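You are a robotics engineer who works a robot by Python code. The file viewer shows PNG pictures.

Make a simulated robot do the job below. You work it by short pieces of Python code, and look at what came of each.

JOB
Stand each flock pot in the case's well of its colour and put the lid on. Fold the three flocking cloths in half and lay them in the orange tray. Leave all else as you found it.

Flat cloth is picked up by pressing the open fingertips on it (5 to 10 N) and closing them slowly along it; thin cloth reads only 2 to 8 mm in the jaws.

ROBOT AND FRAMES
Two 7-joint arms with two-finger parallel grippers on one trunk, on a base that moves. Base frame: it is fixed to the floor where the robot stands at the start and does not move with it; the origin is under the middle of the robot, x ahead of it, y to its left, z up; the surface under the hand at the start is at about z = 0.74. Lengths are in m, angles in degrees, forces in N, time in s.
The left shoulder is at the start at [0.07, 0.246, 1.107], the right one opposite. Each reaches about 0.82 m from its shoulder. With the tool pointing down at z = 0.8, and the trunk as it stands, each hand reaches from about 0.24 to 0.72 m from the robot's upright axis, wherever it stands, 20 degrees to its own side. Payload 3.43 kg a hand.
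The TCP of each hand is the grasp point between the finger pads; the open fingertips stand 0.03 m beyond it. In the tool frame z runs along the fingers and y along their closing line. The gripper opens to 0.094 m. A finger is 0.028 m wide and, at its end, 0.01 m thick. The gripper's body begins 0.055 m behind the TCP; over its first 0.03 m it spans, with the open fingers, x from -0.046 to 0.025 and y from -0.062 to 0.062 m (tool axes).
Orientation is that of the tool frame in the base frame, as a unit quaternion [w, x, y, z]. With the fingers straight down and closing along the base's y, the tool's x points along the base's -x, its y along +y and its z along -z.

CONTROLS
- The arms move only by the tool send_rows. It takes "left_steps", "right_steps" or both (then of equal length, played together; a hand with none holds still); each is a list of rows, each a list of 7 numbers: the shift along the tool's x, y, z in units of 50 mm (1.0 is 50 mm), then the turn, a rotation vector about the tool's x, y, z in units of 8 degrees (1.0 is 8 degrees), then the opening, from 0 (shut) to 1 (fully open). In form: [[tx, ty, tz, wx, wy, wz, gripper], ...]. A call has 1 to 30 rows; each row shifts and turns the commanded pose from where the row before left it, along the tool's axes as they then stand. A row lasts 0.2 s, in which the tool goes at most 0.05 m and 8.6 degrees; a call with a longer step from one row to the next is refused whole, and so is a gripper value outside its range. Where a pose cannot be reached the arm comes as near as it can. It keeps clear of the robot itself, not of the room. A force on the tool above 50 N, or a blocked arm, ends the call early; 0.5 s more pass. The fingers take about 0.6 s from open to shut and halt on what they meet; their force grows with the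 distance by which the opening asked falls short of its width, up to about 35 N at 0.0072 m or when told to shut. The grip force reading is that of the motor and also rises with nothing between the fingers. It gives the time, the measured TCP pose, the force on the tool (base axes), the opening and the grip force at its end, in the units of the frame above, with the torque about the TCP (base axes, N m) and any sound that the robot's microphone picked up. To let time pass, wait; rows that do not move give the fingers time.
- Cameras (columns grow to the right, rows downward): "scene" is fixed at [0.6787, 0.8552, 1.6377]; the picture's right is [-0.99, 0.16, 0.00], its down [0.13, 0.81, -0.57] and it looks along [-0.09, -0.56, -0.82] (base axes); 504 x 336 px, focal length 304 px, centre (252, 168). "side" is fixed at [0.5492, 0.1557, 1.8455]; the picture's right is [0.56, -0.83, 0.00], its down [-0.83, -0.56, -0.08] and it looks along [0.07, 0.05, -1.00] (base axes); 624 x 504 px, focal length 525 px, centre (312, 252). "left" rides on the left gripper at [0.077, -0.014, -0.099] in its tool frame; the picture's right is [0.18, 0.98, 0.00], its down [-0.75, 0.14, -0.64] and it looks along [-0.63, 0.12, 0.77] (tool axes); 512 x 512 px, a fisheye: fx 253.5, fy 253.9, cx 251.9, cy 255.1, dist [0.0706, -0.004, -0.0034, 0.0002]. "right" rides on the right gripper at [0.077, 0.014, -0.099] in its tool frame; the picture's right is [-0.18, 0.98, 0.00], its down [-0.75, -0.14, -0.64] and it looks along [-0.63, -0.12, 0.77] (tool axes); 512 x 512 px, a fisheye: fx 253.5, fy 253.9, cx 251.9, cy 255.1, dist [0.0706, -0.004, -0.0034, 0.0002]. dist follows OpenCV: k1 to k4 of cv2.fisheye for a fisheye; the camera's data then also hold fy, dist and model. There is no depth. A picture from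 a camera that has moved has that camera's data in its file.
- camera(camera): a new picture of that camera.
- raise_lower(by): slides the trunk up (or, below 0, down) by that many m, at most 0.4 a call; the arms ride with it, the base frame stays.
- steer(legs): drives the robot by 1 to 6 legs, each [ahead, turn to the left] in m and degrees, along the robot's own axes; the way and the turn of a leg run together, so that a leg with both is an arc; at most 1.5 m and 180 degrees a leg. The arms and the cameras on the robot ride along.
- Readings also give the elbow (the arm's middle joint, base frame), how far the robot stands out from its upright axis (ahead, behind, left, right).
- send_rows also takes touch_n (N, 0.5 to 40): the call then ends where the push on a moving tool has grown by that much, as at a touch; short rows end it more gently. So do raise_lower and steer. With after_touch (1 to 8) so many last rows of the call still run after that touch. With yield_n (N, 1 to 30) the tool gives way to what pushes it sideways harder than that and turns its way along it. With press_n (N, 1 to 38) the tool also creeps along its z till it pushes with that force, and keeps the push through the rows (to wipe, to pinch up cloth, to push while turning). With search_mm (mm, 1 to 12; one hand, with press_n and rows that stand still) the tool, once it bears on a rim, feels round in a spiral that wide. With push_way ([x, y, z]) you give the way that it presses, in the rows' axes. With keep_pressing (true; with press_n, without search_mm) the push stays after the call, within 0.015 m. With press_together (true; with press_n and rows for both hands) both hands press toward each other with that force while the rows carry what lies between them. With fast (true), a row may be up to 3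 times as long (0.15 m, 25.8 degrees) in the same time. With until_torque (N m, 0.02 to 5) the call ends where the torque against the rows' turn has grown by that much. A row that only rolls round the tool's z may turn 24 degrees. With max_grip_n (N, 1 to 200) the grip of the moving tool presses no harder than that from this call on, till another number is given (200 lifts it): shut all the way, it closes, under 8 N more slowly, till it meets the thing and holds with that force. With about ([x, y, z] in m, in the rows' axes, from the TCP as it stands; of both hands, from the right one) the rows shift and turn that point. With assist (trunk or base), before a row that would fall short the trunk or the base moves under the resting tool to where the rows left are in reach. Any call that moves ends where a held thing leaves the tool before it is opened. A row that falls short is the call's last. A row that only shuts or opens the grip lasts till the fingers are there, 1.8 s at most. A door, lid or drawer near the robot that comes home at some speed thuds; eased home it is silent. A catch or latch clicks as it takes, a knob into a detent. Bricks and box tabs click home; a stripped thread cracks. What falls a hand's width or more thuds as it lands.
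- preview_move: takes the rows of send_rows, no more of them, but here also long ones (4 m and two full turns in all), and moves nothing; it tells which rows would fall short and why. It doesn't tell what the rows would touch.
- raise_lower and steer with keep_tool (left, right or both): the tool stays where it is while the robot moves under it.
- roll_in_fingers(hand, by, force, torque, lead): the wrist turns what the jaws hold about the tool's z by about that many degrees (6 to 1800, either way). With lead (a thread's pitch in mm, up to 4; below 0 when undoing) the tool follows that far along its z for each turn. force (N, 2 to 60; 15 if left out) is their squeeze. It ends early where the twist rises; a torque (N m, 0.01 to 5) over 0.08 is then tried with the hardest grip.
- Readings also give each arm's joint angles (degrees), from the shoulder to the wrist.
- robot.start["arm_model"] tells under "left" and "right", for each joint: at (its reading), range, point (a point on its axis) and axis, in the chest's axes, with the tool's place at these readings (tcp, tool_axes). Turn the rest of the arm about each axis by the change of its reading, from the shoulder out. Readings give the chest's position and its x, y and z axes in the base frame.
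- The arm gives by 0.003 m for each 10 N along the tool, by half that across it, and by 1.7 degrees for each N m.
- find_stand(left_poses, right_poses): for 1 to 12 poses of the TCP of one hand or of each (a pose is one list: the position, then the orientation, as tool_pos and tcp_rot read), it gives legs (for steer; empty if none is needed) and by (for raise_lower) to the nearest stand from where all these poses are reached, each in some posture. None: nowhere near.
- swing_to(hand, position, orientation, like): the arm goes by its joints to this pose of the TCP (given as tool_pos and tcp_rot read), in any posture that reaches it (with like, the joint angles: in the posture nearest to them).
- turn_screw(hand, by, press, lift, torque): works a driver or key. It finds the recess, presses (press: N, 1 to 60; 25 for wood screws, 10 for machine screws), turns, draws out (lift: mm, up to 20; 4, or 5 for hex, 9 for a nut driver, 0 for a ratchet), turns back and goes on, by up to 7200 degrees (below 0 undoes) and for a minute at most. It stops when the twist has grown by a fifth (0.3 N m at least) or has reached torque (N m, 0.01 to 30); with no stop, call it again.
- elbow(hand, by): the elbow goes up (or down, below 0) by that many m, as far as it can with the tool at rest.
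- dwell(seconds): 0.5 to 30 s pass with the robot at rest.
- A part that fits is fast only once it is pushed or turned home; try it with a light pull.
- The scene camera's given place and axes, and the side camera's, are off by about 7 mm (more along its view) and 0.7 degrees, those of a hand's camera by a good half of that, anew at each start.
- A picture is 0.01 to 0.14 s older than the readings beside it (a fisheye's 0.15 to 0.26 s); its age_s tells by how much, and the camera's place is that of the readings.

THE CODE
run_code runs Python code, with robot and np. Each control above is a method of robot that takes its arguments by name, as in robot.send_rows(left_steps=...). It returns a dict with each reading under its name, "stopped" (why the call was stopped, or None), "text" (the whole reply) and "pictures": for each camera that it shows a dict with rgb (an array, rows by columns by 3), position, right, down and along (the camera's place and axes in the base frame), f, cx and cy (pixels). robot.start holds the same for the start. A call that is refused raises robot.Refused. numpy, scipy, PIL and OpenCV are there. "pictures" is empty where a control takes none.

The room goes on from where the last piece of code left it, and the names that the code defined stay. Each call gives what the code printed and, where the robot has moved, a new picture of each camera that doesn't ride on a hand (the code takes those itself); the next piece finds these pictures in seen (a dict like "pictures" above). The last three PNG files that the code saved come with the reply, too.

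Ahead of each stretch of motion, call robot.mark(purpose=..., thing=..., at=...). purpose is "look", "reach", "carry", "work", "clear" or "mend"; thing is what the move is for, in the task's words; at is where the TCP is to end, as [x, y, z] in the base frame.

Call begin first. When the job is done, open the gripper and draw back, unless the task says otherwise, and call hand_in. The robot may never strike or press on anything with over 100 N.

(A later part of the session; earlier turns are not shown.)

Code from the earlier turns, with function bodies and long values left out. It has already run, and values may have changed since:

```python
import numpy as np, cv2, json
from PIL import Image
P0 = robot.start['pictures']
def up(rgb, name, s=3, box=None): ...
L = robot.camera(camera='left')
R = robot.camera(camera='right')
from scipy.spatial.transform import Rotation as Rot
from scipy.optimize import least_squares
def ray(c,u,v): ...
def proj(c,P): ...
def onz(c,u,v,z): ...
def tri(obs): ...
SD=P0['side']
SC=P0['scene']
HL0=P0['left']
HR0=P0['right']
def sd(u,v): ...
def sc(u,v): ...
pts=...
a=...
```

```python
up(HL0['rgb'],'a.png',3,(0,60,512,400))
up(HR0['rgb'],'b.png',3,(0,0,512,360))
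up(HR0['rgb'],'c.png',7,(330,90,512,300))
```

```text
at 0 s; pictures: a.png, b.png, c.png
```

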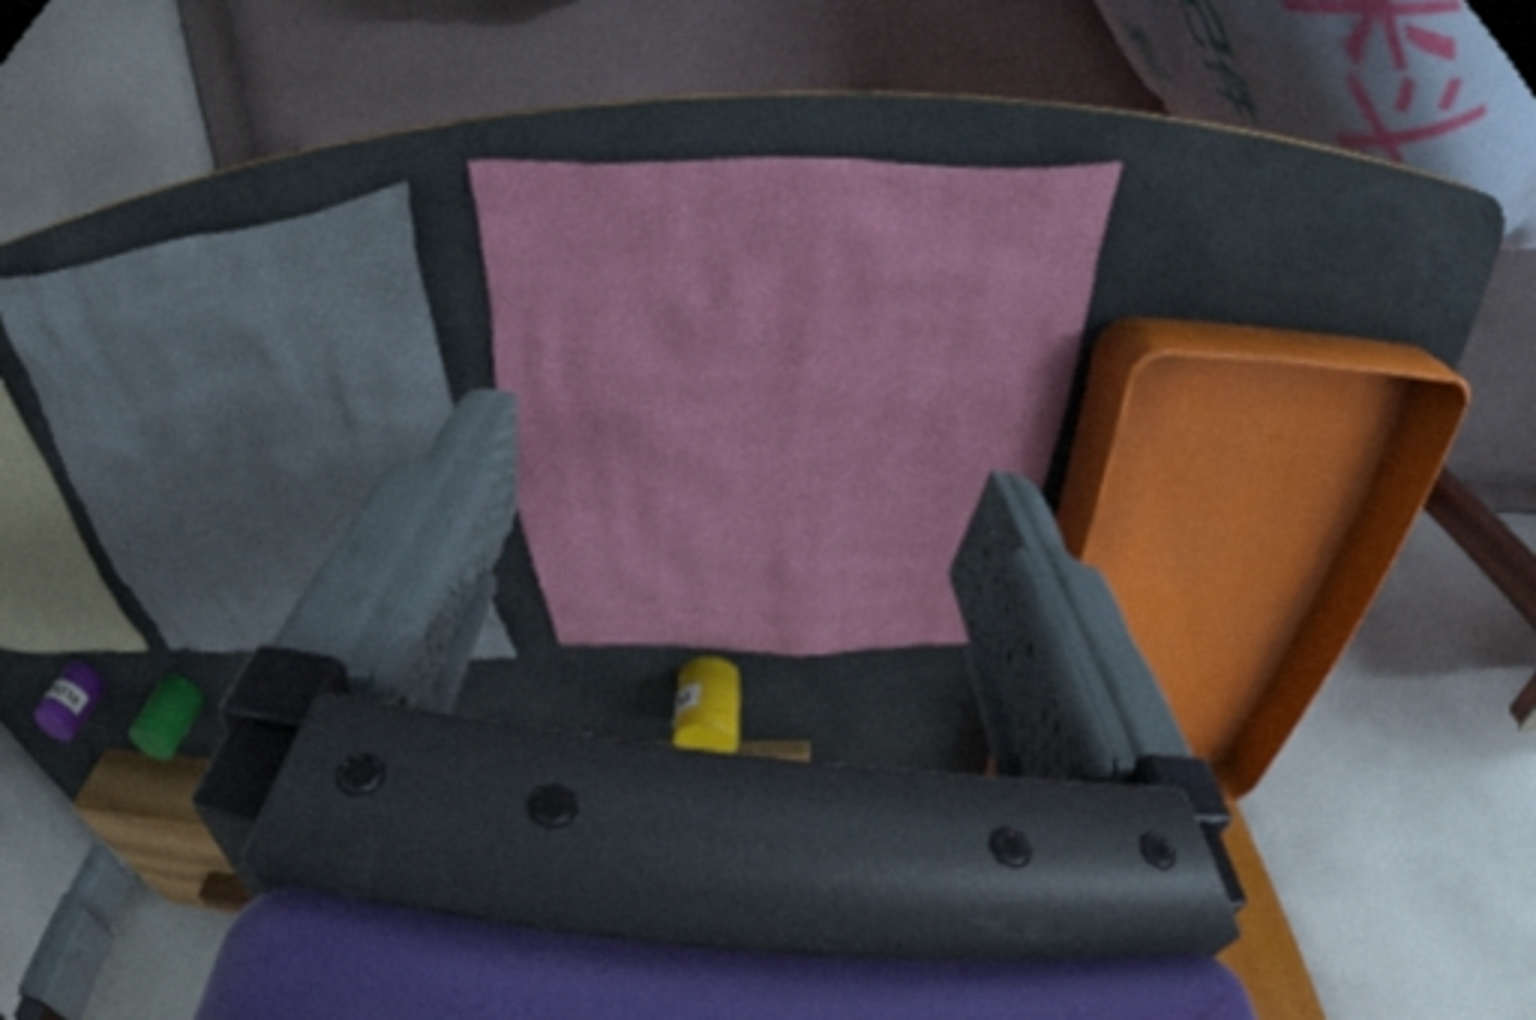

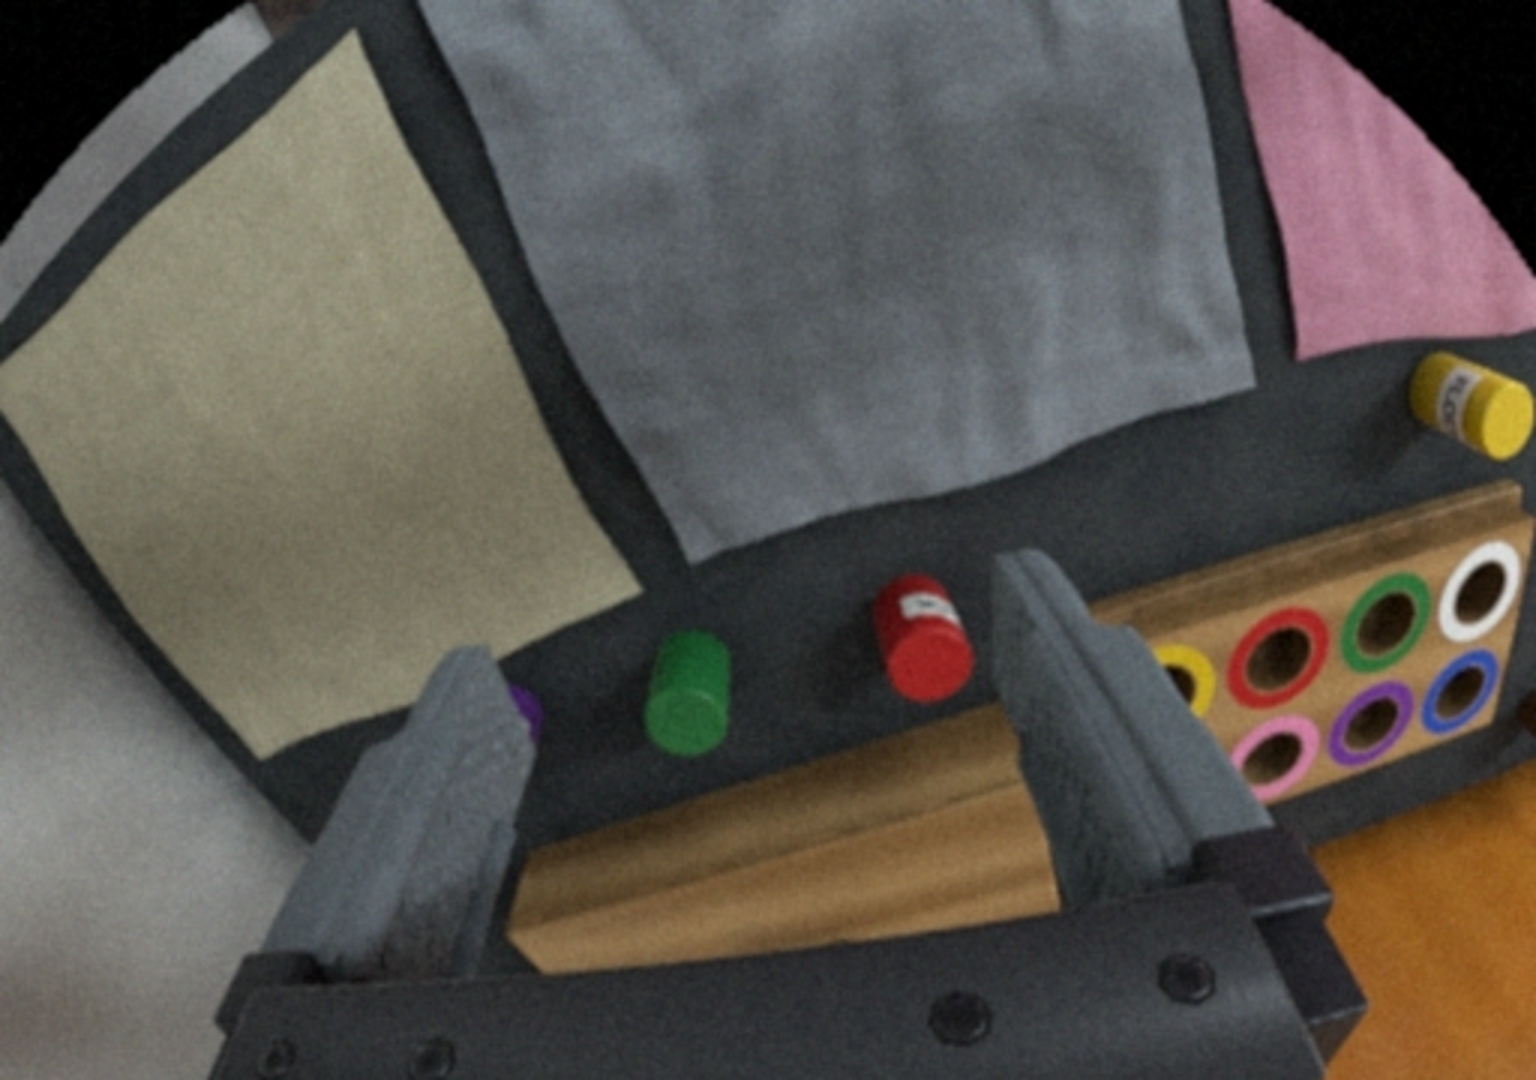

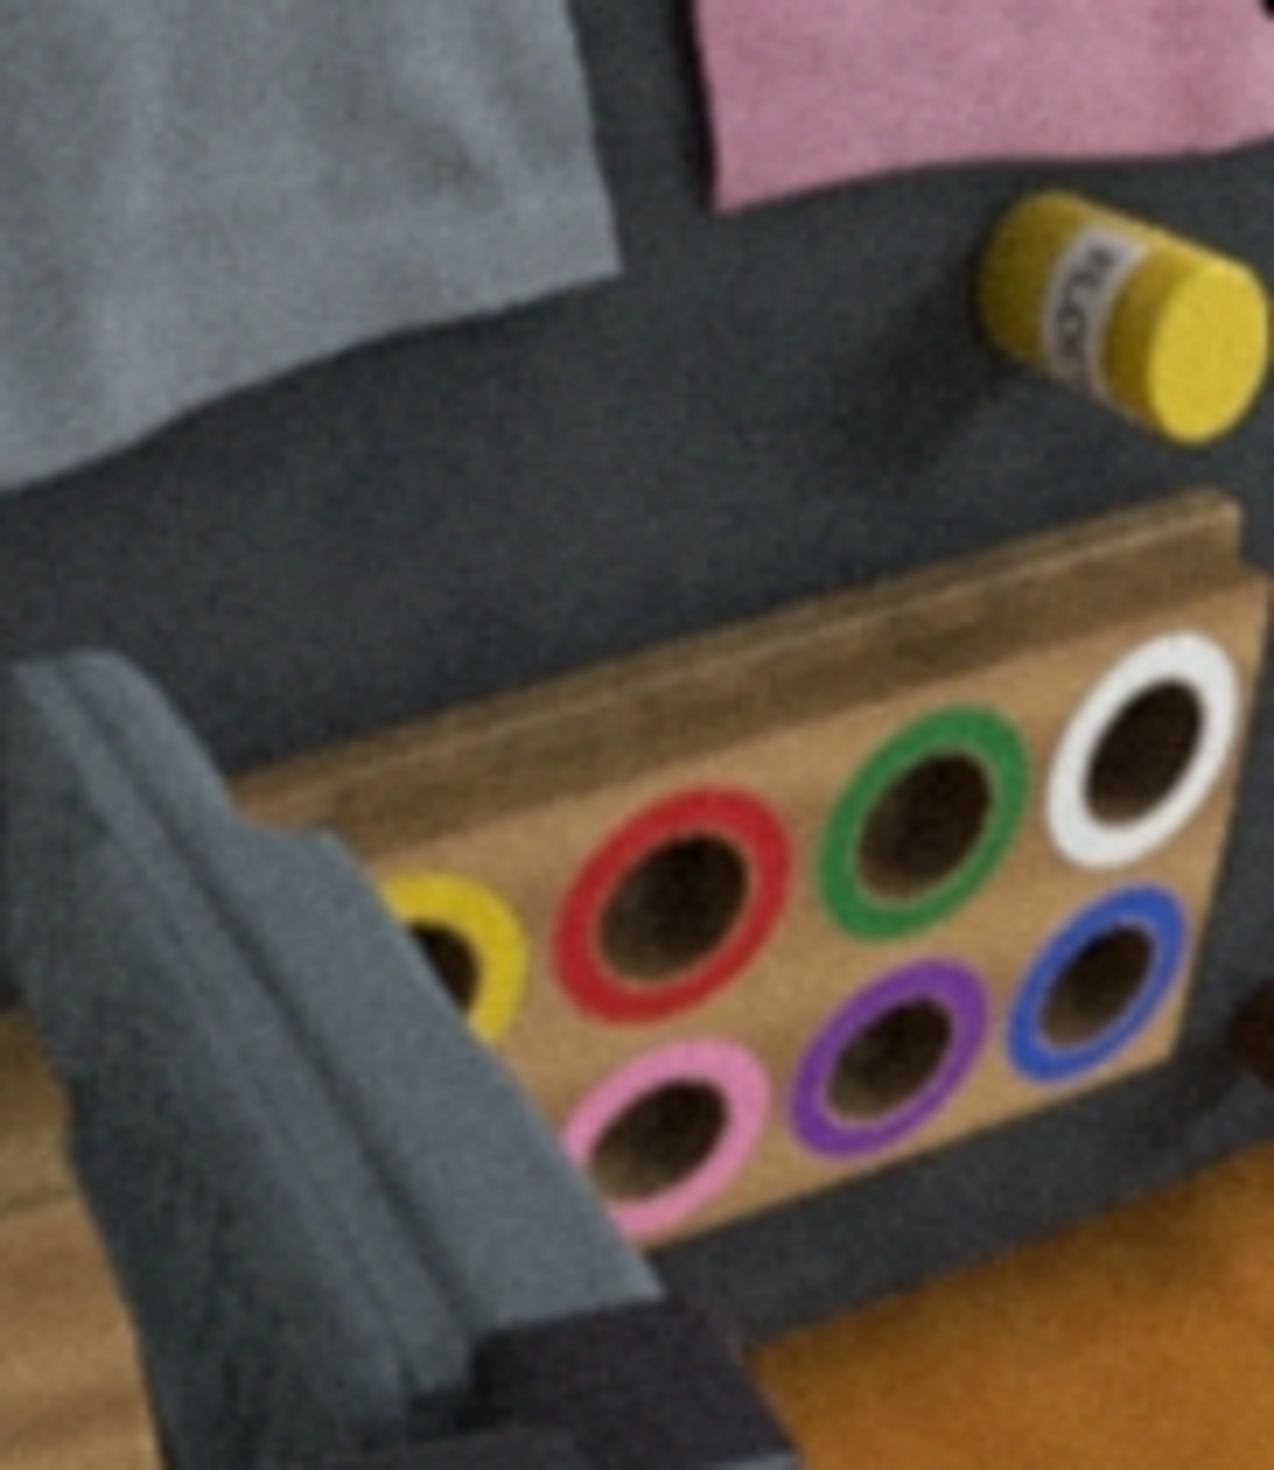

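```python
def cropcoord(u,v,s,x0,y0): return ((u+.5)/s-.5+x0,(v+.5)/s-.5+y0)
PICS={'sd0':('side',SD),'sc0':('scene',SC),'hl0':('left',HL0),'hr0':('right',HR0)}
OBS=[] # (pic, name, u, v, sigma)
def add(pic,d,s=1,x0=0,y0=0,sig=0.6):
    for k,(u,v) in d.items():
        OBS.append((pic,k,*cropcoord(u,v,s,x0,y0),sig))
add('sd0',{'w_blue':(340,289),'w_purple':(538,371),'w_pink':(736,454),'w_brown':(935,536),'w_white':(252,491),'w_green':(451,573),'w_red':(650,656),'w_yellow':(851,740),'pink':(853,146),'yellow':(160,821)},7,230,110,0.25)
add('sd0',{'red':(179,877),'green':(492,1049),'purple':(796,1211),'lidFL':(371,138),'lidFR':(1266,499),'lidNR':(1085,986)},7,360,140,0.35)
add('sd0',{k:pts[k][0] for k in ['white','blue','brown','pinkFR','pinkNR','greyFL','greyNL','greyNR','tanNL','tanFR']},2.5,0,0,0.5)
add('sd0',{'pinkFL':(443,530)},2.5,0,0,0.5)
add('sc0',{'w_blue':(554,1021),'w_purple':(513,894),'w_pink':(473,775),'w_brown':(436,662),'w_white':(711,971),'w_green':(665,847),'w_red':(621,731),'w_yellow':(580,622),'pink':(252,821),'yellow':(929,834),'red':(660,398),'green':(620,249),'purple':(582,121),'lidFR':(88,158),'lidNR':(388,84),'greyFL':(900,686),'greyFR':(731,315),'pinkFR':(927,732),'tanFL':(709,292)},8,130,70,0.35)
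add('sc0',{k:pts[k][1] for k in ['white','blue','brown','pinkNR','greyNL','greyNR','tanNL','tanFR']},4,100,20,0.5)
add('sc0',{'pinkNL':(971,708),'tanNR':(616,149)},4,100,20,0.5)
add('hl0',{'pinkNR':(468,160),'pinkNL':(1122,162),'pinkFR':(560,643),'greyNL':(408,181),'greyFL':(517,657),'tanFL':(148,651),'greyFR':(168,649)},3,0,60,0.7)
add('hr0',{'tanNL':(356,29),'tanFL':(644,591),'tanFR':(263,760),'greyFR':(693,566),'green':(686,722),'red':(930,668),'lidNR':(509,936)},3,0,0,0.7)
add('hr0',{'greyFL':(622,272),'pinkFR':(717,213),'yellow':(1207,351),'w_red':(673,906),'w_green':(923,823),'w_white':(1143,750),'w_purple':(889,1058),'w_blue':(1097,983),'w_pink':(659,1141)},7,330,90,0.5)
CAMS=['side','scene','left','right']
def corr(c,p):
    M=np.stack([c['right'],c['down'],c['along']],1)
    U,_,Vt=np.linalg.svd(M); M=U@Vt
    M2=M@Rot.from_rotvec(p[3:]).as_matrix()
    d=dict(c); d['position']=np.array(c['position'])+M@p[:3]
    d['right'],d['down'],d['along']=M2.T
    return d
POTS=['white','blue','brown','pink','yellow','red','green','purple']
def group(n):
    if n.startswith('w_'): return 'well'
    if n in POTS: return 'pot'
    if n[:4] in('pink','grey') or n[:3]=='tan': return 'cloth'
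    if n.startswith('lid'): return 'lid'
    return None
EXTRA=[]
def BA(verbose=True):
    global CP,PT,ZG
    names=sorted({o[1] for o in OBS}); G=['well','pot','cloth','lid']
    z0={'well':.78,'pot':.8,'cloth':.745,'lid':.81,None:.78}
    x0=[np.zeros(24),np.array([z0[g] for g in G])]
    for n in names:
        o=[o for o in OBS if o[1]==n][0]
        x0.append(onz(PICS[o[0]][1],o[2],o[3],z0[group(n)]))
    x0=np.concatenate(x0)
    def un(x):
        return {c:x[6*i:6*i+6] for i,c in enumerate(CAMS)},dict(zip(G,x[24:28])),{n:x[28+3*i:31+3*i] for i,n in enumerate(names)}
    def f(x):
        cp,zg,pt=un(x); cs={k:corr(v[1],cp[v[0]]) for k,v in PICS.items()}
        r=[]
        for p,n,u,v,s in OBS: r+=list((proj(cs[p],pt[n])-[u,v])/s)
        for c in CAMS:
            k=1 if c in('side','scene') else .55
            r+=list(cp[c][:3]/(np.array([.004,.004,.007])*k))+list(cp[c][3:]/(np.radians(.5)*k))
        for n in names:
            g=group(n)
            if g: r.append((pt[n][2]-zg[g])/(0.001 if g=='cloth' else .0003))
        for e in EXTRA: r+=list(e(cp,zg,pt))
        return np.array(r)
    s=least_squares(f,x0,loss='soft_l1',f_scale=2,x_scale=0.01)
    CP,ZG,PT=un(s.x)
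    cov=np.linalg.inv(s.jac.T@s.jac); sg=np.sqrt(np.diag(cov))
    if verbose:
        print('cost',s.cost,len(s.fun),ZG,sg[24:28])
        for c in CAMS: print(c,CP[c][:3]*1000,np.degrees(CP[c][3:]))
        for i,n in enumerate(names): print(n,PT[n],sg[28+3*i:31+3*i])
        for i,o in enumerate(OBS):
            e=s.fun[2*i:2*i+2]
            if np.hypot(*e)>2.5: print('  big',o[:2],e*o[4])
    return s
s=BA()
```

```text
cost 27.851987914710477 213 {'well': np.float64(0.774769727888782), 'pot': np.float64(0.7935677695739979), 'cloth': np.float64(0.749679071119503), 'lid': np.float64(0.806192504759292)} [0.0033 0.0032 0.0034 0.0035]
side [5.8113 2.3135 2.4362] [ 0.0052  0.405  -0.2851]
scene [0.4809 4.8739 1.0864] [-0.4128  0.6111  0.1481]
left [-0.1777  0.5282 -5.7462] [0.0362 0.0479 0.0338]
right [ 0.8837 -0.185   1.1196] [-0.1517  0.2402  0.2337]
blue [0.764  0.5794 0.7935] [0.0033 0.003  0.0032]
brown [0.8065 0.4922 0.7935] [0.0034 0.0028 0.0032]
green [ 0.6962 -0.0457  0.7936] [0.003  0.0024 0.0032]
greyFL [0.5977 0.21   0.7522] [0.0026 0.0019 0.0034]
greyFR [ 0.6469 -0.0349  0.7503] [0.0029 0.0024 0.0035]
greyNL [0.3523 0.1624 0.7498] [0.0024 0.0019 0.0035]
greyNR [ 0.4    -0.0826  0.7497] [0.0027 0.0026 0.0036]
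lidFL [0.8934 0.1291 0.8062] [0.0037 0.0023 0.0035]
lidFR [ 0.9506 -0.14    0.8062] [0.0042 0.0031 0.0035]
lidNR [ 0.8039 -0.1716  0.8062] [0.0035 0.003  0.0035]
pink [0.8767 0.2651 0.7936] [0.0035 0.0022 0.0032]
pinkFL [0.5389 0.4749 0.7497] [0.0028 0.0026 0.0036]
pinkFR [0.5882 0.2332 0.7487] [0.0026 0.0019 0.0034]
pinkNL [0.2946 0.4292 0.7495] [0.0026 0.0025 0.0035]
pinkNR [0.3428 0.1866 0.7494] [0.0024 0.0019 0.0035]
purple [ 0.7068 -0.1421  0.7936] [0.0031 0.0028 0.0032]
red [0.6871 0.0555 0.7936] [0.0028 0.002  0.0032]
tanFL [ 0.6552 -0.0576  0.7492] [0.003  0.0025 0.0035]
tanFR [ 0.7041 -0.3026  0.7495] [0.0034 0.0037 0.0035]
tanNL [ 0.4086 -0.1036  0.7494] [0.0026 0.0025 0.0036]
tanNR [ 0.4579 -0.3489  0.7497] [0.0039 0.0055 0.0036]
w_blue [0.761  0.3684 0.7748] [0.0031 0.0022 0.0033]
w_brown [0.799  0.1815 0.7748] [0.0032 0.0021 0.0033]
w_green [0.7092 0.293  0.7747] [0.0029 0.002  0.0033]
w_pink [0.7863 0.2437 0.7748] [0.0031 0.002  0.0033]
w_purple [0.7737 0.306  0.7748] [0.0031 0.0021 0.0033]
w_red [0.722  0.2307 0.7747] [0.0029 0.0019 0.0033]
w_white [0.6965 0.3554 0.7747] [0.0028 0.0021 0.0033]
w_yellow [0.7347 0.1682 0.7748] [0.003  0.002  0.0033]
white [0.7383 0.669  0.7936] [0.0033 0.0033 0.0032]
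yellow [0.6    0.3187 0.7937] [0.0025 0.0019 0.0032]
at 0 s; pictures: none, as the robot has not moved
```

```python
def C(name,pic): return corr(pic,CP[name])
TH=np.arctan2(PT['w_brown'][0]-PT['w_blue'][0]+PT['w_yellow'][0]-PT['w_white'][0],-(PT['w_brown'][1]-PT['w_blue'][1]+PT['w_yellow'][1]-PT['w_white'][1]))
print('case angle',np.degrees(TH))
S=C('side',SD); Sc=C('scene',SC)
ZT=0.746
tc={'FL':onz(S,*sd(350,86)[1:],ZT),'FR':onz(S,*sd(1492,527)[1:],ZT),'NL':onz(S,*sd(62,722)[1:],ZT),'N1':onz(S,*sd(1045,1125)[1:],ZT),'R1':onz(S,*sd(1250,1200)[1:],ZT),'FRs':onz(Sc,*sc(104,258)[1:],ZT),'NRs':onz(Sc,*sc(618,133)[1:],ZT),'NLs':onz(Sc,*sc(1148,957)[1:],ZT)}
for k,v in tc.items(): print(k,v)
d=tc['FL']-tc['FR']; TA=np.arctan2(-d[0],d[1]); print('table angle',np.degrees(TA))
TA=np.radians(11.4)
RT=Rot.from_euler('z',TA).as_matrix()
def T(p): return np.asarray(p,float)@RT   # base->table
def B(p): return np.asarray(p,float)@RT.T  # table->base
for k,v in tc.items(): print(k,T(v))
for k,v in PT.items(): print(k,T(v))
def topview(c,z,name=None,xr=(0.25,1.05),yr=(-0.55,0.7),res=0.001,grid=0.05):
    xs=np.arange(xr[1],xr[0],-res); ys=np.arange(yr[1],yr[0],-res)
    X,Y=np.meshgrid(xs,ys,indexing='ij')
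    P=B(np.stack([X,Y,np.full_like(X,z)],-1))
    uv=proj(c,P).astype(np.float32)
    im=cv2.remap(np.ascontiguousarray(c['rgb']).astype(np.uint8),uv[...,0],uv[...,1],cv2.INTER_CUBIC)
    if grid:
        ov=im.copy()
        for x in np.arange(np.ceil(xr[0]/grid)*grid,xr[1],grid):
            r=int(round((xr[1]-x)/res)); cv2.line(ov,(0,r),(im.shape[1],r),(0,255,255),1); cv2.putText(im,'%.2f'%x,(2,r-2),0,0.45,(255,255,0),1);cv2.putText(ov,'%.2f'%x,(2,r-2),0,0.45,(255,255,0),1)
        for y in np.arange(np.ceil(yr[0]/grid)*grid,yr[1],grid):
            r=int(round((yr[1]-y)/res)); cv2.line(ov,(r,0),(r,im.shape[0]),(0,255,255),1); cv2.putText(im,'%.2f'%y,(r+2,12),0,0.45,(255,255,0),1);cv2.putText(ov,'%.2f'%y,(r+2,12),0,0.45,(255,255,0),1)
        im=cv2.addWeighted(im,0.75,ov,0.25,0)
    if name: Image.fromarray(im).save(name)
    return im
topview(S,ZT,'a.png',res=0.0008);topview(Sc,ZT,'b.png',res=0.0008);
up(SC['rgb'],'c.png',3)
```

```text
case angle 11.533674855774908
FL [0.8095 0.7675 0.746 ]
FR [ 1.0415 -0.2548  0.746 ]
NL [0.2297 0.6432 0.746 ]
N1 [ 0.4165 -0.2122  0.746 ]
R1 [ 0.4606 -0.3827  0.746 ]
FRs [ 1.0352 -0.2553  0.746 ]
NRs [ 0.4494 -0.3836  0.746 ]
NLs [0.2345 0.6488 0.746 ]
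table angle 12.784837195169736
FL [0.9453 0.5923 0.746 ]
FR [ 0.9706 -0.4557  0.746 ]
NL [0.3523 0.5851 0.746 ]
N1 [ 0.3664 -0.2903  0.746 ]
R1 [ 0.3759 -0.4662  0.746 ]
FRs [ 0.9643 -0.4549  0.746 ]
NRs [ 0.3647 -0.4649  0.746 ]
NLs [0.3581 0.5896 0.746 ]
blue [0.8634 0.4169 0.7935]
brown [0.8879 0.3231 0.7935]
green [ 0.6734 -0.1824  0.7936]
greyFL [0.6275 0.0877 0.7522]
greyFR [ 0.6273 -0.1621  0.7503]
greyNL [0.3774 0.0895 0.7498]
greyNR [ 0.3758 -0.1601  0.7497]
lidFL [ 0.9013 -0.0501  0.8062]
lidFR [ 0.9041 -0.3251  0.8062]
lidNR [ 0.7541 -0.3271  0.8062]
pink [0.9118 0.0866 0.7936]
pinkFL [0.6222 0.359  0.7497]
pinkFR [0.6226 0.1123 0.7487]
pinkNL [0.3736 0.3625 0.7495]
pinkNR [0.373  0.1152 0.7494]
purple [ 0.6648 -0.279   0.7936]
red [ 0.6845 -0.0814  0.7936]
tanFL [ 0.6309 -0.186   0.7492]
tanFR [ 0.6304 -0.4358  0.7495]
tanNL [ 0.3801 -0.1823  0.7494]
tanNR [ 0.3799 -0.4326  0.7497]
w_blue [0.8188 0.2107 0.7748]
w_brown [0.8192 0.02   0.7748]
w_green [0.7532 0.1471 0.7747]
w_pink [0.819  0.0835 0.7748]
w_purple [0.8189 0.1471 0.7748]
w_red [0.7533 0.0835 0.7747]
w_white [0.753  0.2107 0.7747]
w_yellow [0.7535 0.0196 0.7748]
white [0.856  0.5099 0.7936]
yellow [0.6511 0.1938 0.7937]
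at 0 s; pictures: a.png, b.png, c.png
```

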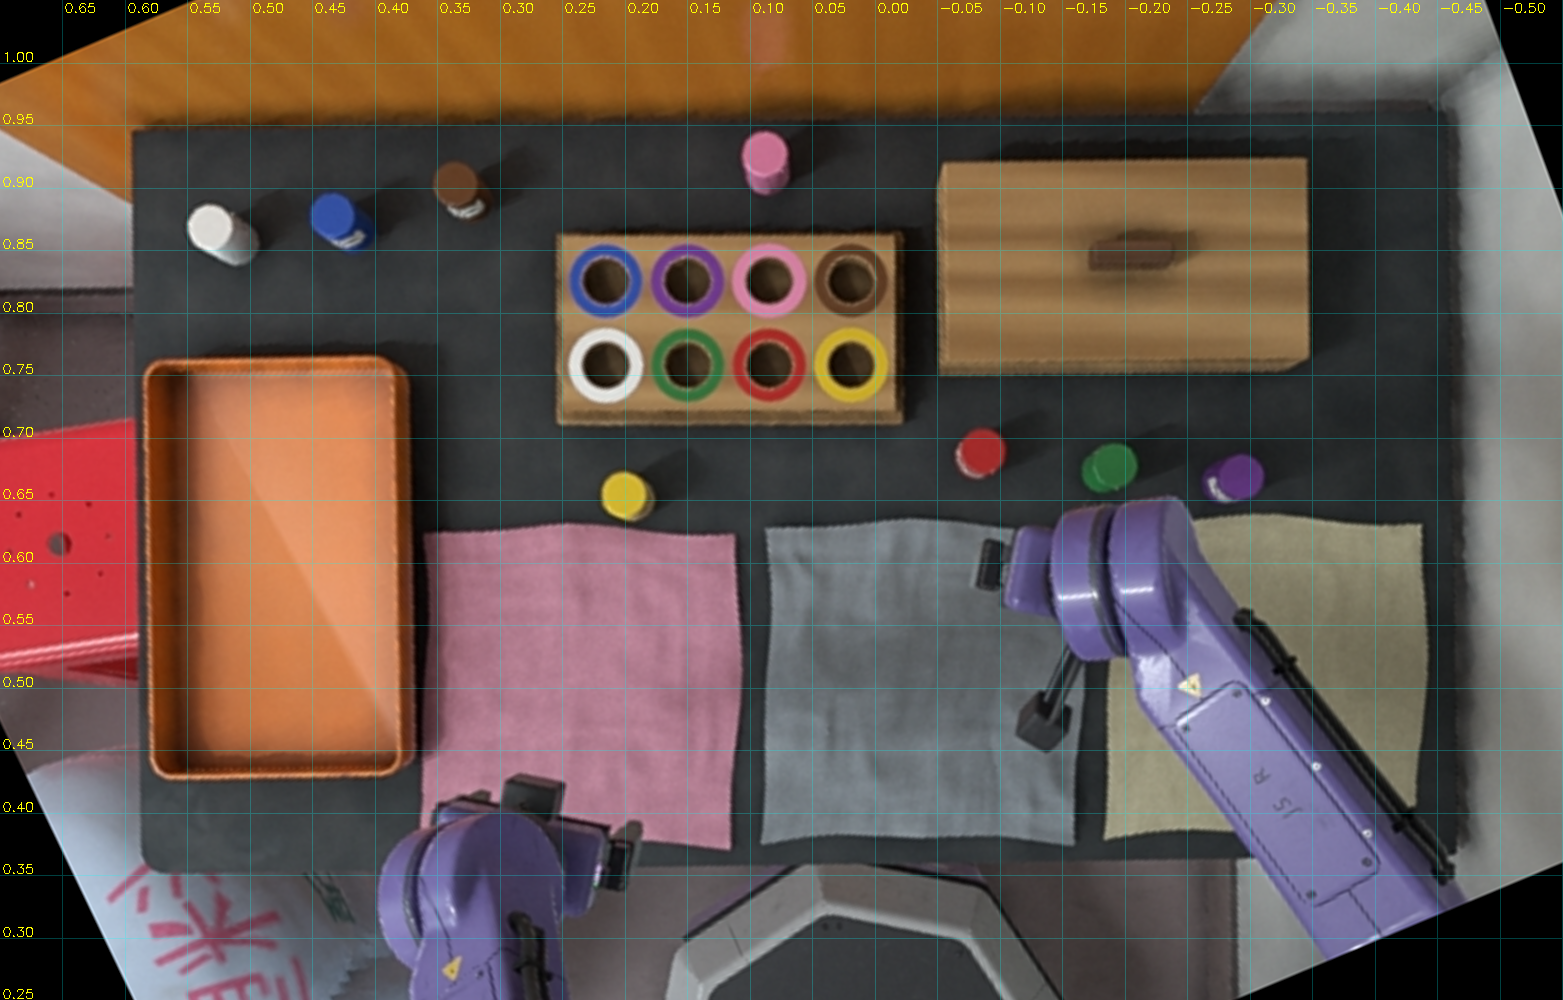

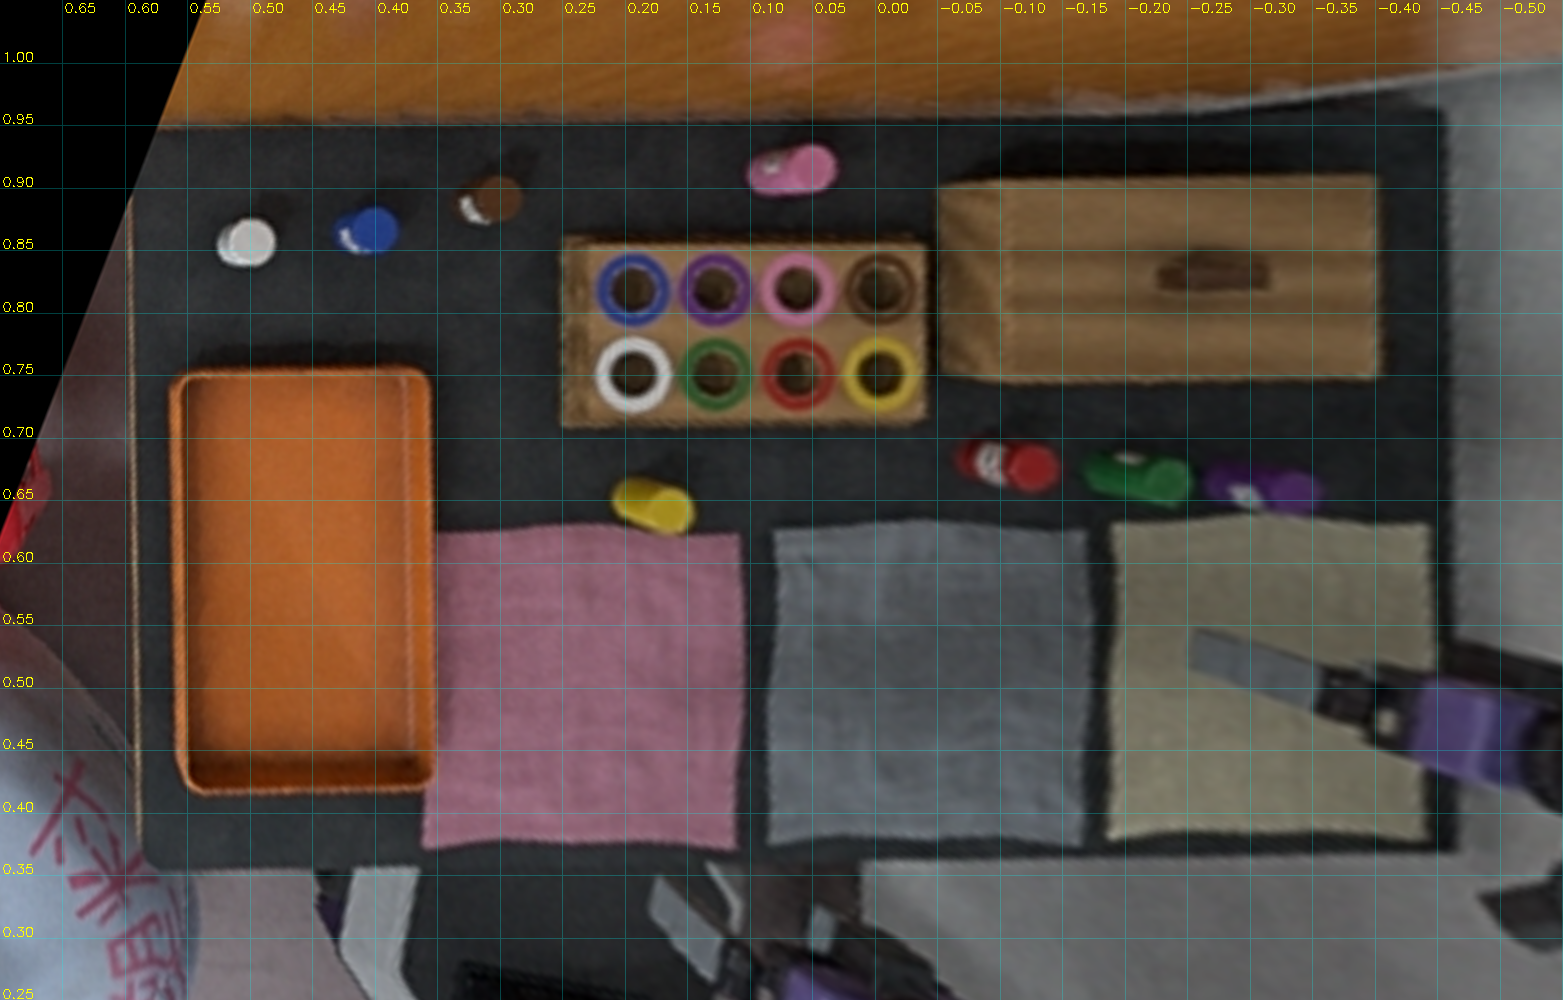

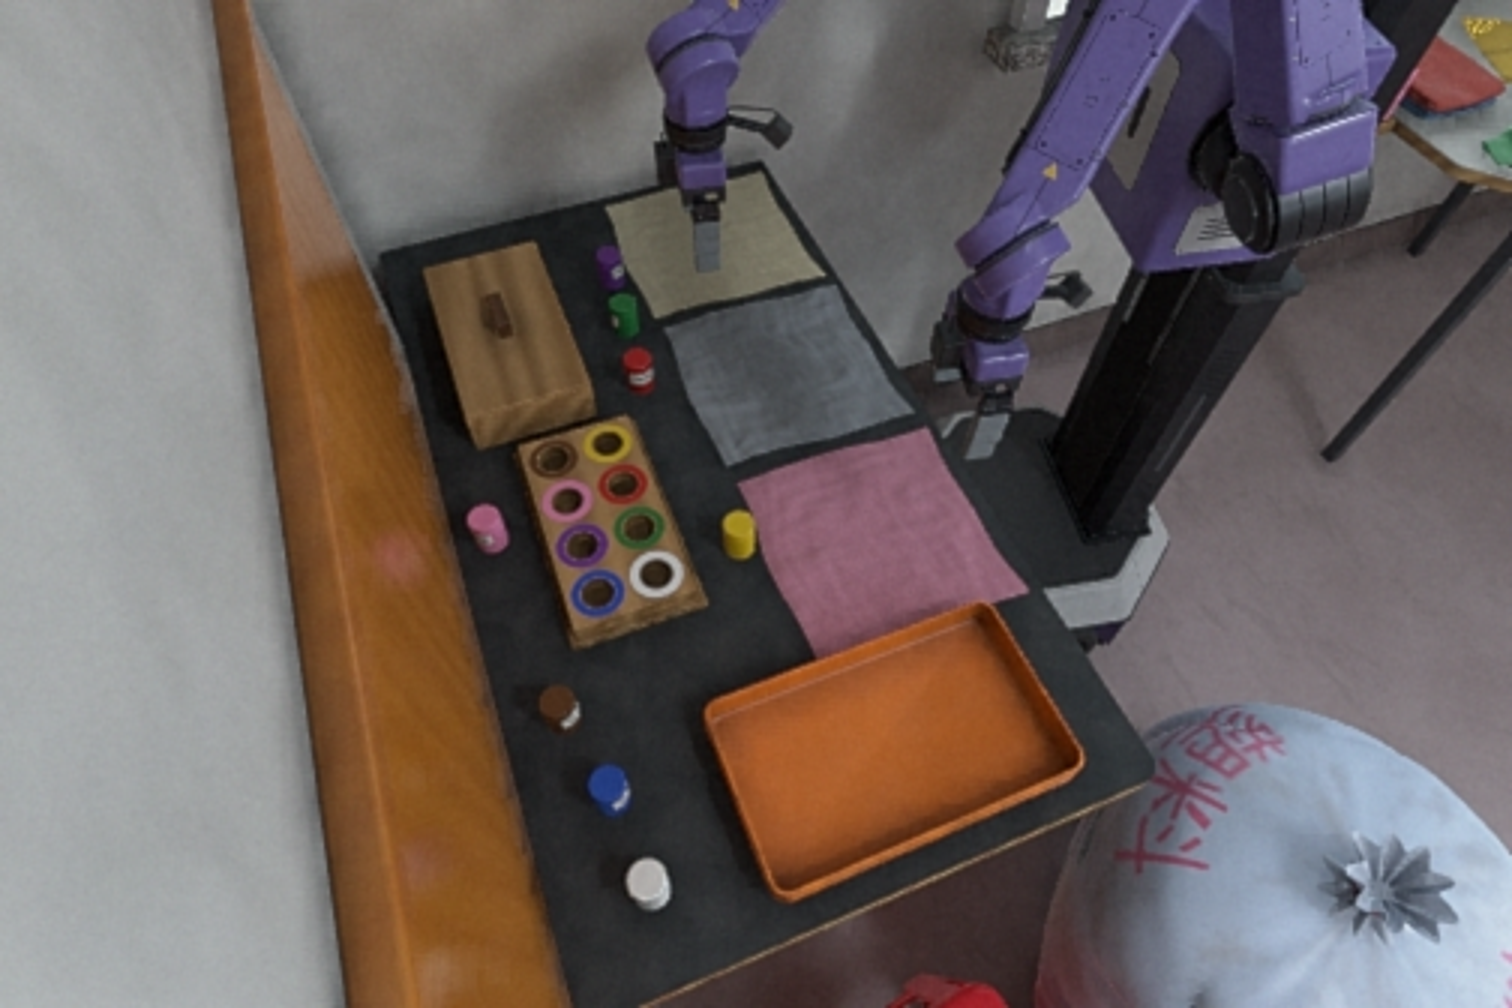

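```python
def RW(yaw=0,tilt=0,roll=0):
    # tool orientation in base frame. yaw: about up, in table frame; tilt: wrist leans toward tool +x (camera side); roll: about tool x
    return Rot.from_euler('z',TA+np.radians(yaw))*Rot.from_quat([0,1,0,0])*Rot.from_euler('y',-np.radians(tilt))*Rot.from_euler('x',np.radians(roll))
def q_of(R):
    x,y,z,w=R.as_quat(); return [float(w),float(x),float(y),float(z)]
def R_of(q): return Rot.from_quat([q[1],q[2],q[3],q[0]])
print(RT.T@RW(0,20).as_matrix())
def pose(pT,R): return [float(a) for a in B(pT)]+q_of(R)
def PTt(n,z): p=T(PT[n]).copy(); p[2]=z; return p
Lp=[pose(PTt(n,z),RW(0,20)) for n,z in [('white',.805),('blue',.805),('brown',.805),('pink',.805),('yellow',.805),('w_brown',.81),('w_brown',.88),('w_yellow',.81),('w_white',.81)]]
Rp=[pose(PTt(n,z),RW(0,20)) for n,z in [('red',.805),('purple',.805),('w_purple',.81),('w_purple',.88),('w_green',.81)]]+[pose([.828,-.188,.84],RW(90,0)),pose([.786,.115,.92],RW(90,0))]
r=robot.find_stand(left_poses=Lp,right_poses=Rp); print(r)
# board top edge
for uv in [(1000,0),(1560,205),(1180,0),(1560,150)]:
    o,d=ray(S,*sd(*uv)[1:]);o=T(o);d=T(d); print('board',o+d*(0.96-o[0])/d[0])
# sack outline, wall foot
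HLc=C('left',HL0)
for uv in [(250,840),(245,960),(160,1105),(110,600)]:
    print('sack side',[T(onz(S,*sd(*uv)[1:],z))[:2] for z in (0.1,0.3,0.5)])
for uv in [(1040,1130),(985,1255)]: print('wallfoot',T(onz(S,*sd(*uv)[1:],0)))
print('base',[T(onz(S,*sd(*uv)[1:],z)) for uv in [(650,967),(510,995),(805,1055),(408,1135)] for z in (0.25,)])
up(HL0['rgb'],'a.png',3,(0,0,512,200))
```

```text
[[-0.9397  0.      0.342 ]
 [ 0.      1.     -0.    ]
 [-0.342   0.     -0.9397]]
{'stopped': None, 'text': 'legs: [[0.0, 11.3], [0.3824, 0.0], [0.0, 3.7]]\nby: 0.1', 'legs': [[0.0, 11.3], [0.3824, 0.0], [0.0, 3.7]], 'by': 0.1, 'pictures': {}}
board [0.96   0.0763 1.2026]
board [ 0.96   -0.2175  1.2203]
board [ 0.96   -0.0044  1.2569]
board [ 0.96   -0.1924  1.2595]
sack side [array([0.1803, 0.615 ]), array([0.225 , 0.5487]), array([0.2696, 0.4825])]
sack side [array([0.0372, 0.5561]), array([0.0983, 0.4967]), array([0.1594, 0.4372])]
sack side [array([-0.1722,  0.5798]), array([-0.0871,  0.5176]), array([-0.002 ,  0.4554])]
sack side [array([0.3954, 0.9184]), array([0.4154, 0.8174]), array([0.4353, 0.7163])]
wallfoot [ 0.2194 -0.5097  0.    ]
wallfoot [ 0.0373 -0.5026 -0.    ]
base [array([0.2622, 0.0645, 0.25  ]), array([0.1676, 0.2048, 0.25  ]), array([ 0.2392, -0.1456,  0.25  ]), array([-0.0269,  0.25  ,  0.25  ])]
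at 0 s; pictures: scene, side, a.png
```

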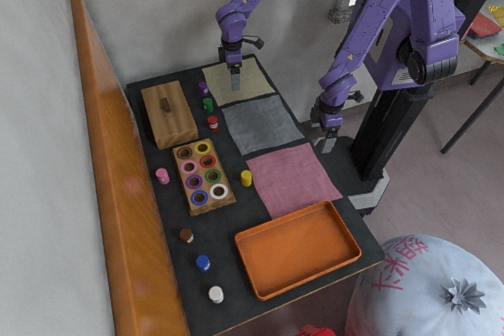

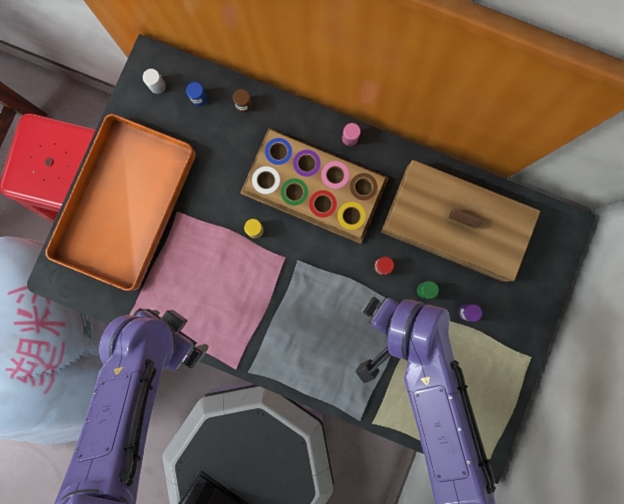

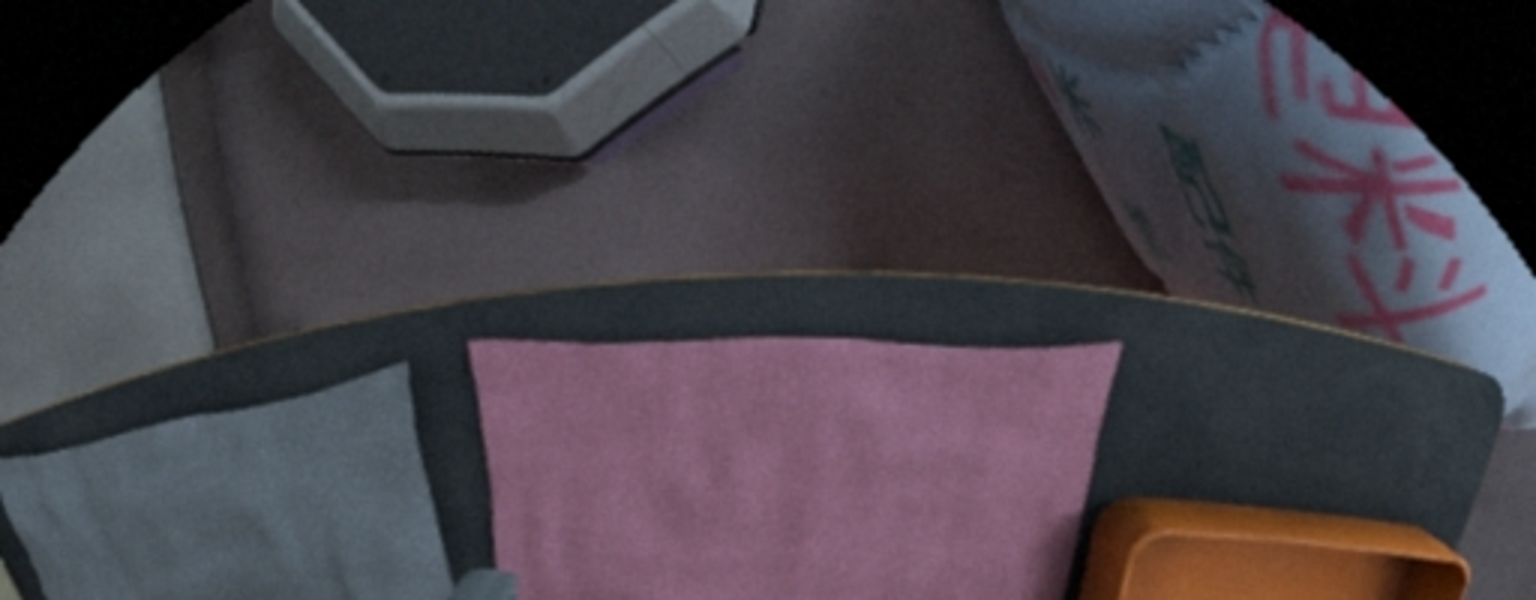

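```python
for uv in [(1140,270),(1290,255),(1092,175),(1085,540),(1048,460),(1140,275)]:
    o,d=ray(Sc,*cropcoord(*uv,3,0,0))
    print(uv,[o+d*(y-o[1])/d[1] for y in (0.05,0.1,0.15)])
AM=robot.start['arm_model']
def fk(hand,q):
    m=AM[hand]; Rm=np.eye(3); t=np.zeros(3); pts_=[]
    for i in range(7):
        p=np.array(m['point'][i]); a=np.array(m['axis'][i]); a=a/np.linalg.norm(a)
        pts_.append(Rm@p+t)
        Ri=Rot.from_rotvec(a*np.radians(q[i]-m['at'][i])).as_matrix()
        t=Rm@(p-Ri@p)+t; Rm=Rm@Ri
    return Rm@np.array(m['tcp'])+t, Rm@np.array(m['tool_axes']).T, np.array(pts_)
def ik(hand,pT,R,stand,q0,w=0.002):
    # stand=(X,Y,heading in table frame,chest z)
    Rs=Rot.from_euler('z',np.radians(stand[2])).as_matrix(); o=np.array([stand[0],stand[1],stand[3]])
    pc=Rs.T@(np.array(pT)-o); Rc=Rs.T@RT.T@R.as_matrix()
    lo,hi=np.array(AM[hand]['range']).T
    q0=np.clip(q0,lo+1,hi-1)
    def f(q):
        p,Rm,_=fk(hand,q)
        return np.r_[(p-pc)*10,Rot.from_matrix(Rc.T@Rm).as_rotvec()*2,w*np.radians(q-q0)]
    s=least_squares(f,q0,bounds=(lo,hi))
    p,Rm,P=fk(hand,s.x)
    return s.x,np.linalg.norm(s.fun[:6]),(P@Rs.T+o)
stand=(0.27,0.04,0,1.107)
for hand,lst in [('left',[('yellow',0,20),('w_yellow',0,20),('pink',0,20),('w_pink',0,20),('brown',0,20),('w_brown',0,20),('blue',0,20),('white',0,20),('w_white',0,20)]),('right',[('red',0,20),('w_red',0,20),('green',0,20),('w_green',0,20),('purple',0,20),('w_purple',0,20)])]:
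    q=np.array(AM[hand]['at'])
    for n,yw,tl in lst:
        q,e,P=ik(hand,PTt(n,.81),RW(yw,tl),stand,q); print(hand,n,q.round(0),round(e,4),'elbow',P[3])
for yw in (90,-90):
  qq=q.copy()
  for p in [[.828,-.188,.84],[.786,.115,.92],[.786,.115,.85]]:
    qq,e,P=ik('right',p,RW(yw,0),stand,qq); print(yw,p,qq.round(0),round(e,4),'elbow',P[3])
```

```text
(1140, 270) [array([0.0373, 0.05  , 0.8397]), array([0.0769, 0.1   , 0.8888]), array([0.1166, 0.15  , 0.9379])]
(1290, 255) [array([-0.1721,  0.05  ,  0.8354]), array([-0.1195,  0.1   ,  0.8847]), array([-0.0669,  0.15  ,  0.9341])]
(1092, 175) [array([0.1526, 0.05  , 0.9942]), array([0.1852, 0.1   , 1.0338]), array([0.2177, 0.15  , 1.0733])]
(1085, 540) [array([-0.1101,  0.05  ,  0.1489]), array([-0.0614,  0.1   ,  0.2407]), array([-0.0126,  0.15  ,  0.3326])]
(1048, 460) [array([0.0466, 0.05  , 0.4381]), array([0.0857, 0.1   , 0.512 ]), array([0.1248, 0.15  , 0.586 ])]
(1140, 275) [array([0.034 , 0.05  , 0.8309]), array([0.0738, 0.1   , 0.8805]), array([0.1137, 0.15  , 0.9302])]
left yellow [143. -10.  17. 137.  29.  18. -20.] 0.0 elbow [0.5314 0.2274 1.3181]
left w_yellow [120.  -7.  40.  98.  84.  45. -94.] 0.0 elbow [0.5976 0.2331 1.2313]
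left pink [ 104.    2.   42.   65.   95.   51. -135.] 0.0 elbow [0.6263 0.2758 1.1569]
left w_pink [ 115.    5.   39.   92.   83.   46. -110.] 0.0 elbow [0.6125 0.2941 1.2085]
left brown [ 114.   35.   33.   86.   90.   42. -147.] 0.0 elbow [0.5753 0.4394 1.1833]
left w_brown [ 111.   -3.   44.   83.   85.   52. -111.] 0.0 elbow [0.6166 0.251  1.1897]
left blue [ 117.   49.   30.   88.   90.   42. -160.] 0.0 elbow [0.531  0.4945 1.1763]
left white [ 117.   59.   30.   83.   90.   43. -172.] 0.1051 elbow [0.4972 0.5257 1.158 ]
left w_white [ 114.   40.   43.  118.   53.   58. -111.] 0.0 elbow [0.5641 0.4563 1.1811]
right red [ 102.   41.   56.  128.   37.   76. -105.] 0.0 elbow [ 0.5728 -0.3776  1.1398]
right w_red [  94.    9.   67.   94.   48.   80. -110.] 0.0 elbow [ 0.6303 -0.2224  1.1145]
right green [ 103.   66.   52.  135.   33.   74. -122.] 0.0 elbow [ 0.4776 -0.4623  1.1203]
right w_green [  88.   -2.   72.   82.   45.   85. -113.] 0.0 elbow [ 0.6277 -0.1672  1.0904]
right purple [  86.   90.   70.  135.   35.   71. -145.] 0.0 elbow [ 0.3663 -0.4958  1.0948]
right w_purple [  81.   -5.   81.   66.   40.   87. -129.] 0.0 elbow [ 0.6217 -0.154   1.0571]
90 [0.828, -0.188, 0.84] [128.  -6.  -3.  87.  21. -48. -81.] 0.0 elbow [ 0.5848 -0.1773  1.2614]
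90 [0.786, 0.115, 0.92] [130. -23.  29.  68.   9. -69. -30.] 0.0 elbow [ 0.5551 -0.0798  1.2566]
90 [0.786, 0.115, 0.85] [120. -23.  29.  67.  -1. -62. -28.] 0.0 elbow [ 0.5777 -0.0799  1.2172]
-90 [0.828, -0.188, 0.84] [ 77.  45.  95.  87.  49. 103. -80.] 0.0 elbow [ 0.561  -0.3895  1.0602]
-90 [0.786, 0.115, 0.92] [ 86.   1.  95.  68.  47. 115. -61.] 0.0 elbow [ 0.6293 -0.1814  1.0916]
-90 [0.786, 0.115, 0.85] [ 79.   0.  93.  67.  44. 108. -58.] 0.0 elbow [ 0.6245 -0.1791  1.0532]
at 0 s; pictures: none, as the robot has not moved
```

```python
LAST=dict(robot.start)
def upd(r):
    global LAST
    for k,v in r.items():
        if k not in('pictures',): LAST[k]=v
    return r
def st(hands=('left','right')):
    print('t',LAST['clock'],'stopped',LAST.get('stopped'),'base',LAST.get('robot x, y, heading'),'chest',LAST.get('chest position'))
    for h in hands:
        p=T(LAST[h+'_tool_pos']); R=R_of(LAST[h+'_tcp_rot'])
        M=RT.T@R.as_matrix()
        print(h,'T',p,'z_ax',M[:,2].round(3),'y_ax',M[:,1].round(3),'F',T(LAST[h+'_contact_force']).round(1),'M',T(LAST[h+'_moment']).round(2),'w',LAST[h+'_gripper_width'],'gf',LAST[h+'_finger_force'],'\n    q',LAST[h+'_joint angles'],'elbow',T(LAST[h+'_elbow']).round(3))
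robot.mark(purpose='reach',thing='flock pots',at=[0.594,0.0,0.948])
r=upd(robot.steer(legs=[[0.05,30],[0.22,-18.6]],keep_tool='right'))
print(r['text']); st()
```

```text
clock: 12.5
left_tool_pos: [0.4794, 0.4709, 0.9385]
left_tcp_rot: [0.0, -0.137, 0.991, 0.0]
left_contact_force: [0.2, -0.3, -0.4]
left_moment: [0.01, 0.02, 0.02]
left_gripper_width: 0.0941
left_finger_force: 0.1
left_joint angles: [165.2, -14.4, -15.4, 133.7, 40.2, -45.2, -23.1]
left_elbow: [0.322, 0.302, 1.373]
right_tool_pos: [0.5952, 0.0022, 0.9474]
right_tcp_rot: [-0.002, 0.0, 1.0, 0.0]
right_contact_force: [0.7, -0.6, -0.3]
right_moment: [0.09, 0.1, 0.0]
right_gripper_width: 0.0941
right_finger_force: 0.1
right_joint angles: [135.4, 56.0, 50.7, 136.3, 81.7, 87.8, -120.7]
right_elbow: [0.539, -0.318, 1.223]
the right forearm leant on something, up to 25 N
trunk travel left (down, up): [-0.687, 0.153]
robot x, y, heading: [0.2124, 0.082, 16.1]
stands out: [0.42, 0.27, 0.36, 0.55]
chest position: [0.2085, 0.0809, 1.1068]
chest axes: [[0.9624, 0.2717, -0.0001], [-0.2717, 0.9624, 0.0], [0.0001, 0.0, 1.0]]
stops so far: 1
stopped in leg 2: the robot was blocked (the scanner: something stands in an arm's way); the commanded pose is now the measured one
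t 12.5 stopped stopped in leg 2: the robot was blocked (the scanner: something stands in an arm's way); the commanded pose is now the measured one base [0.2124, 0.082, 16.1] chest [0.2085, 0.0809, 1.1068]
left T [0.563  0.3669 0.9385] z_ax [ 0.  0. -1.] y_ax [-0.076  0.997  0.   ] F [ 0.1 -0.3 -0.4] M [0.01 0.02 0.02] w 0.0941 gf 0.1 
    q [165.2, -14.4, -15.4, 133.7, 40.2, -45.2, -23.1] elbow [0.375 0.232 1.373]
right T [ 0.5839 -0.1155  0.9474] z_ax [-0.004  0.001 -1.   ] y_ax [0.198 0.98  0.   ] F [ 0.6 -0.7 -0.3] M [0.11 0.08 0.  ] w 0.0941 gf 0.1 
    q [135.4, 56.0, 50.7, 136.3, 81.7, 87.8, -120.7] elbow [ 0.466 -0.418  1.223]
at 13 s; pictures: scene, side
```

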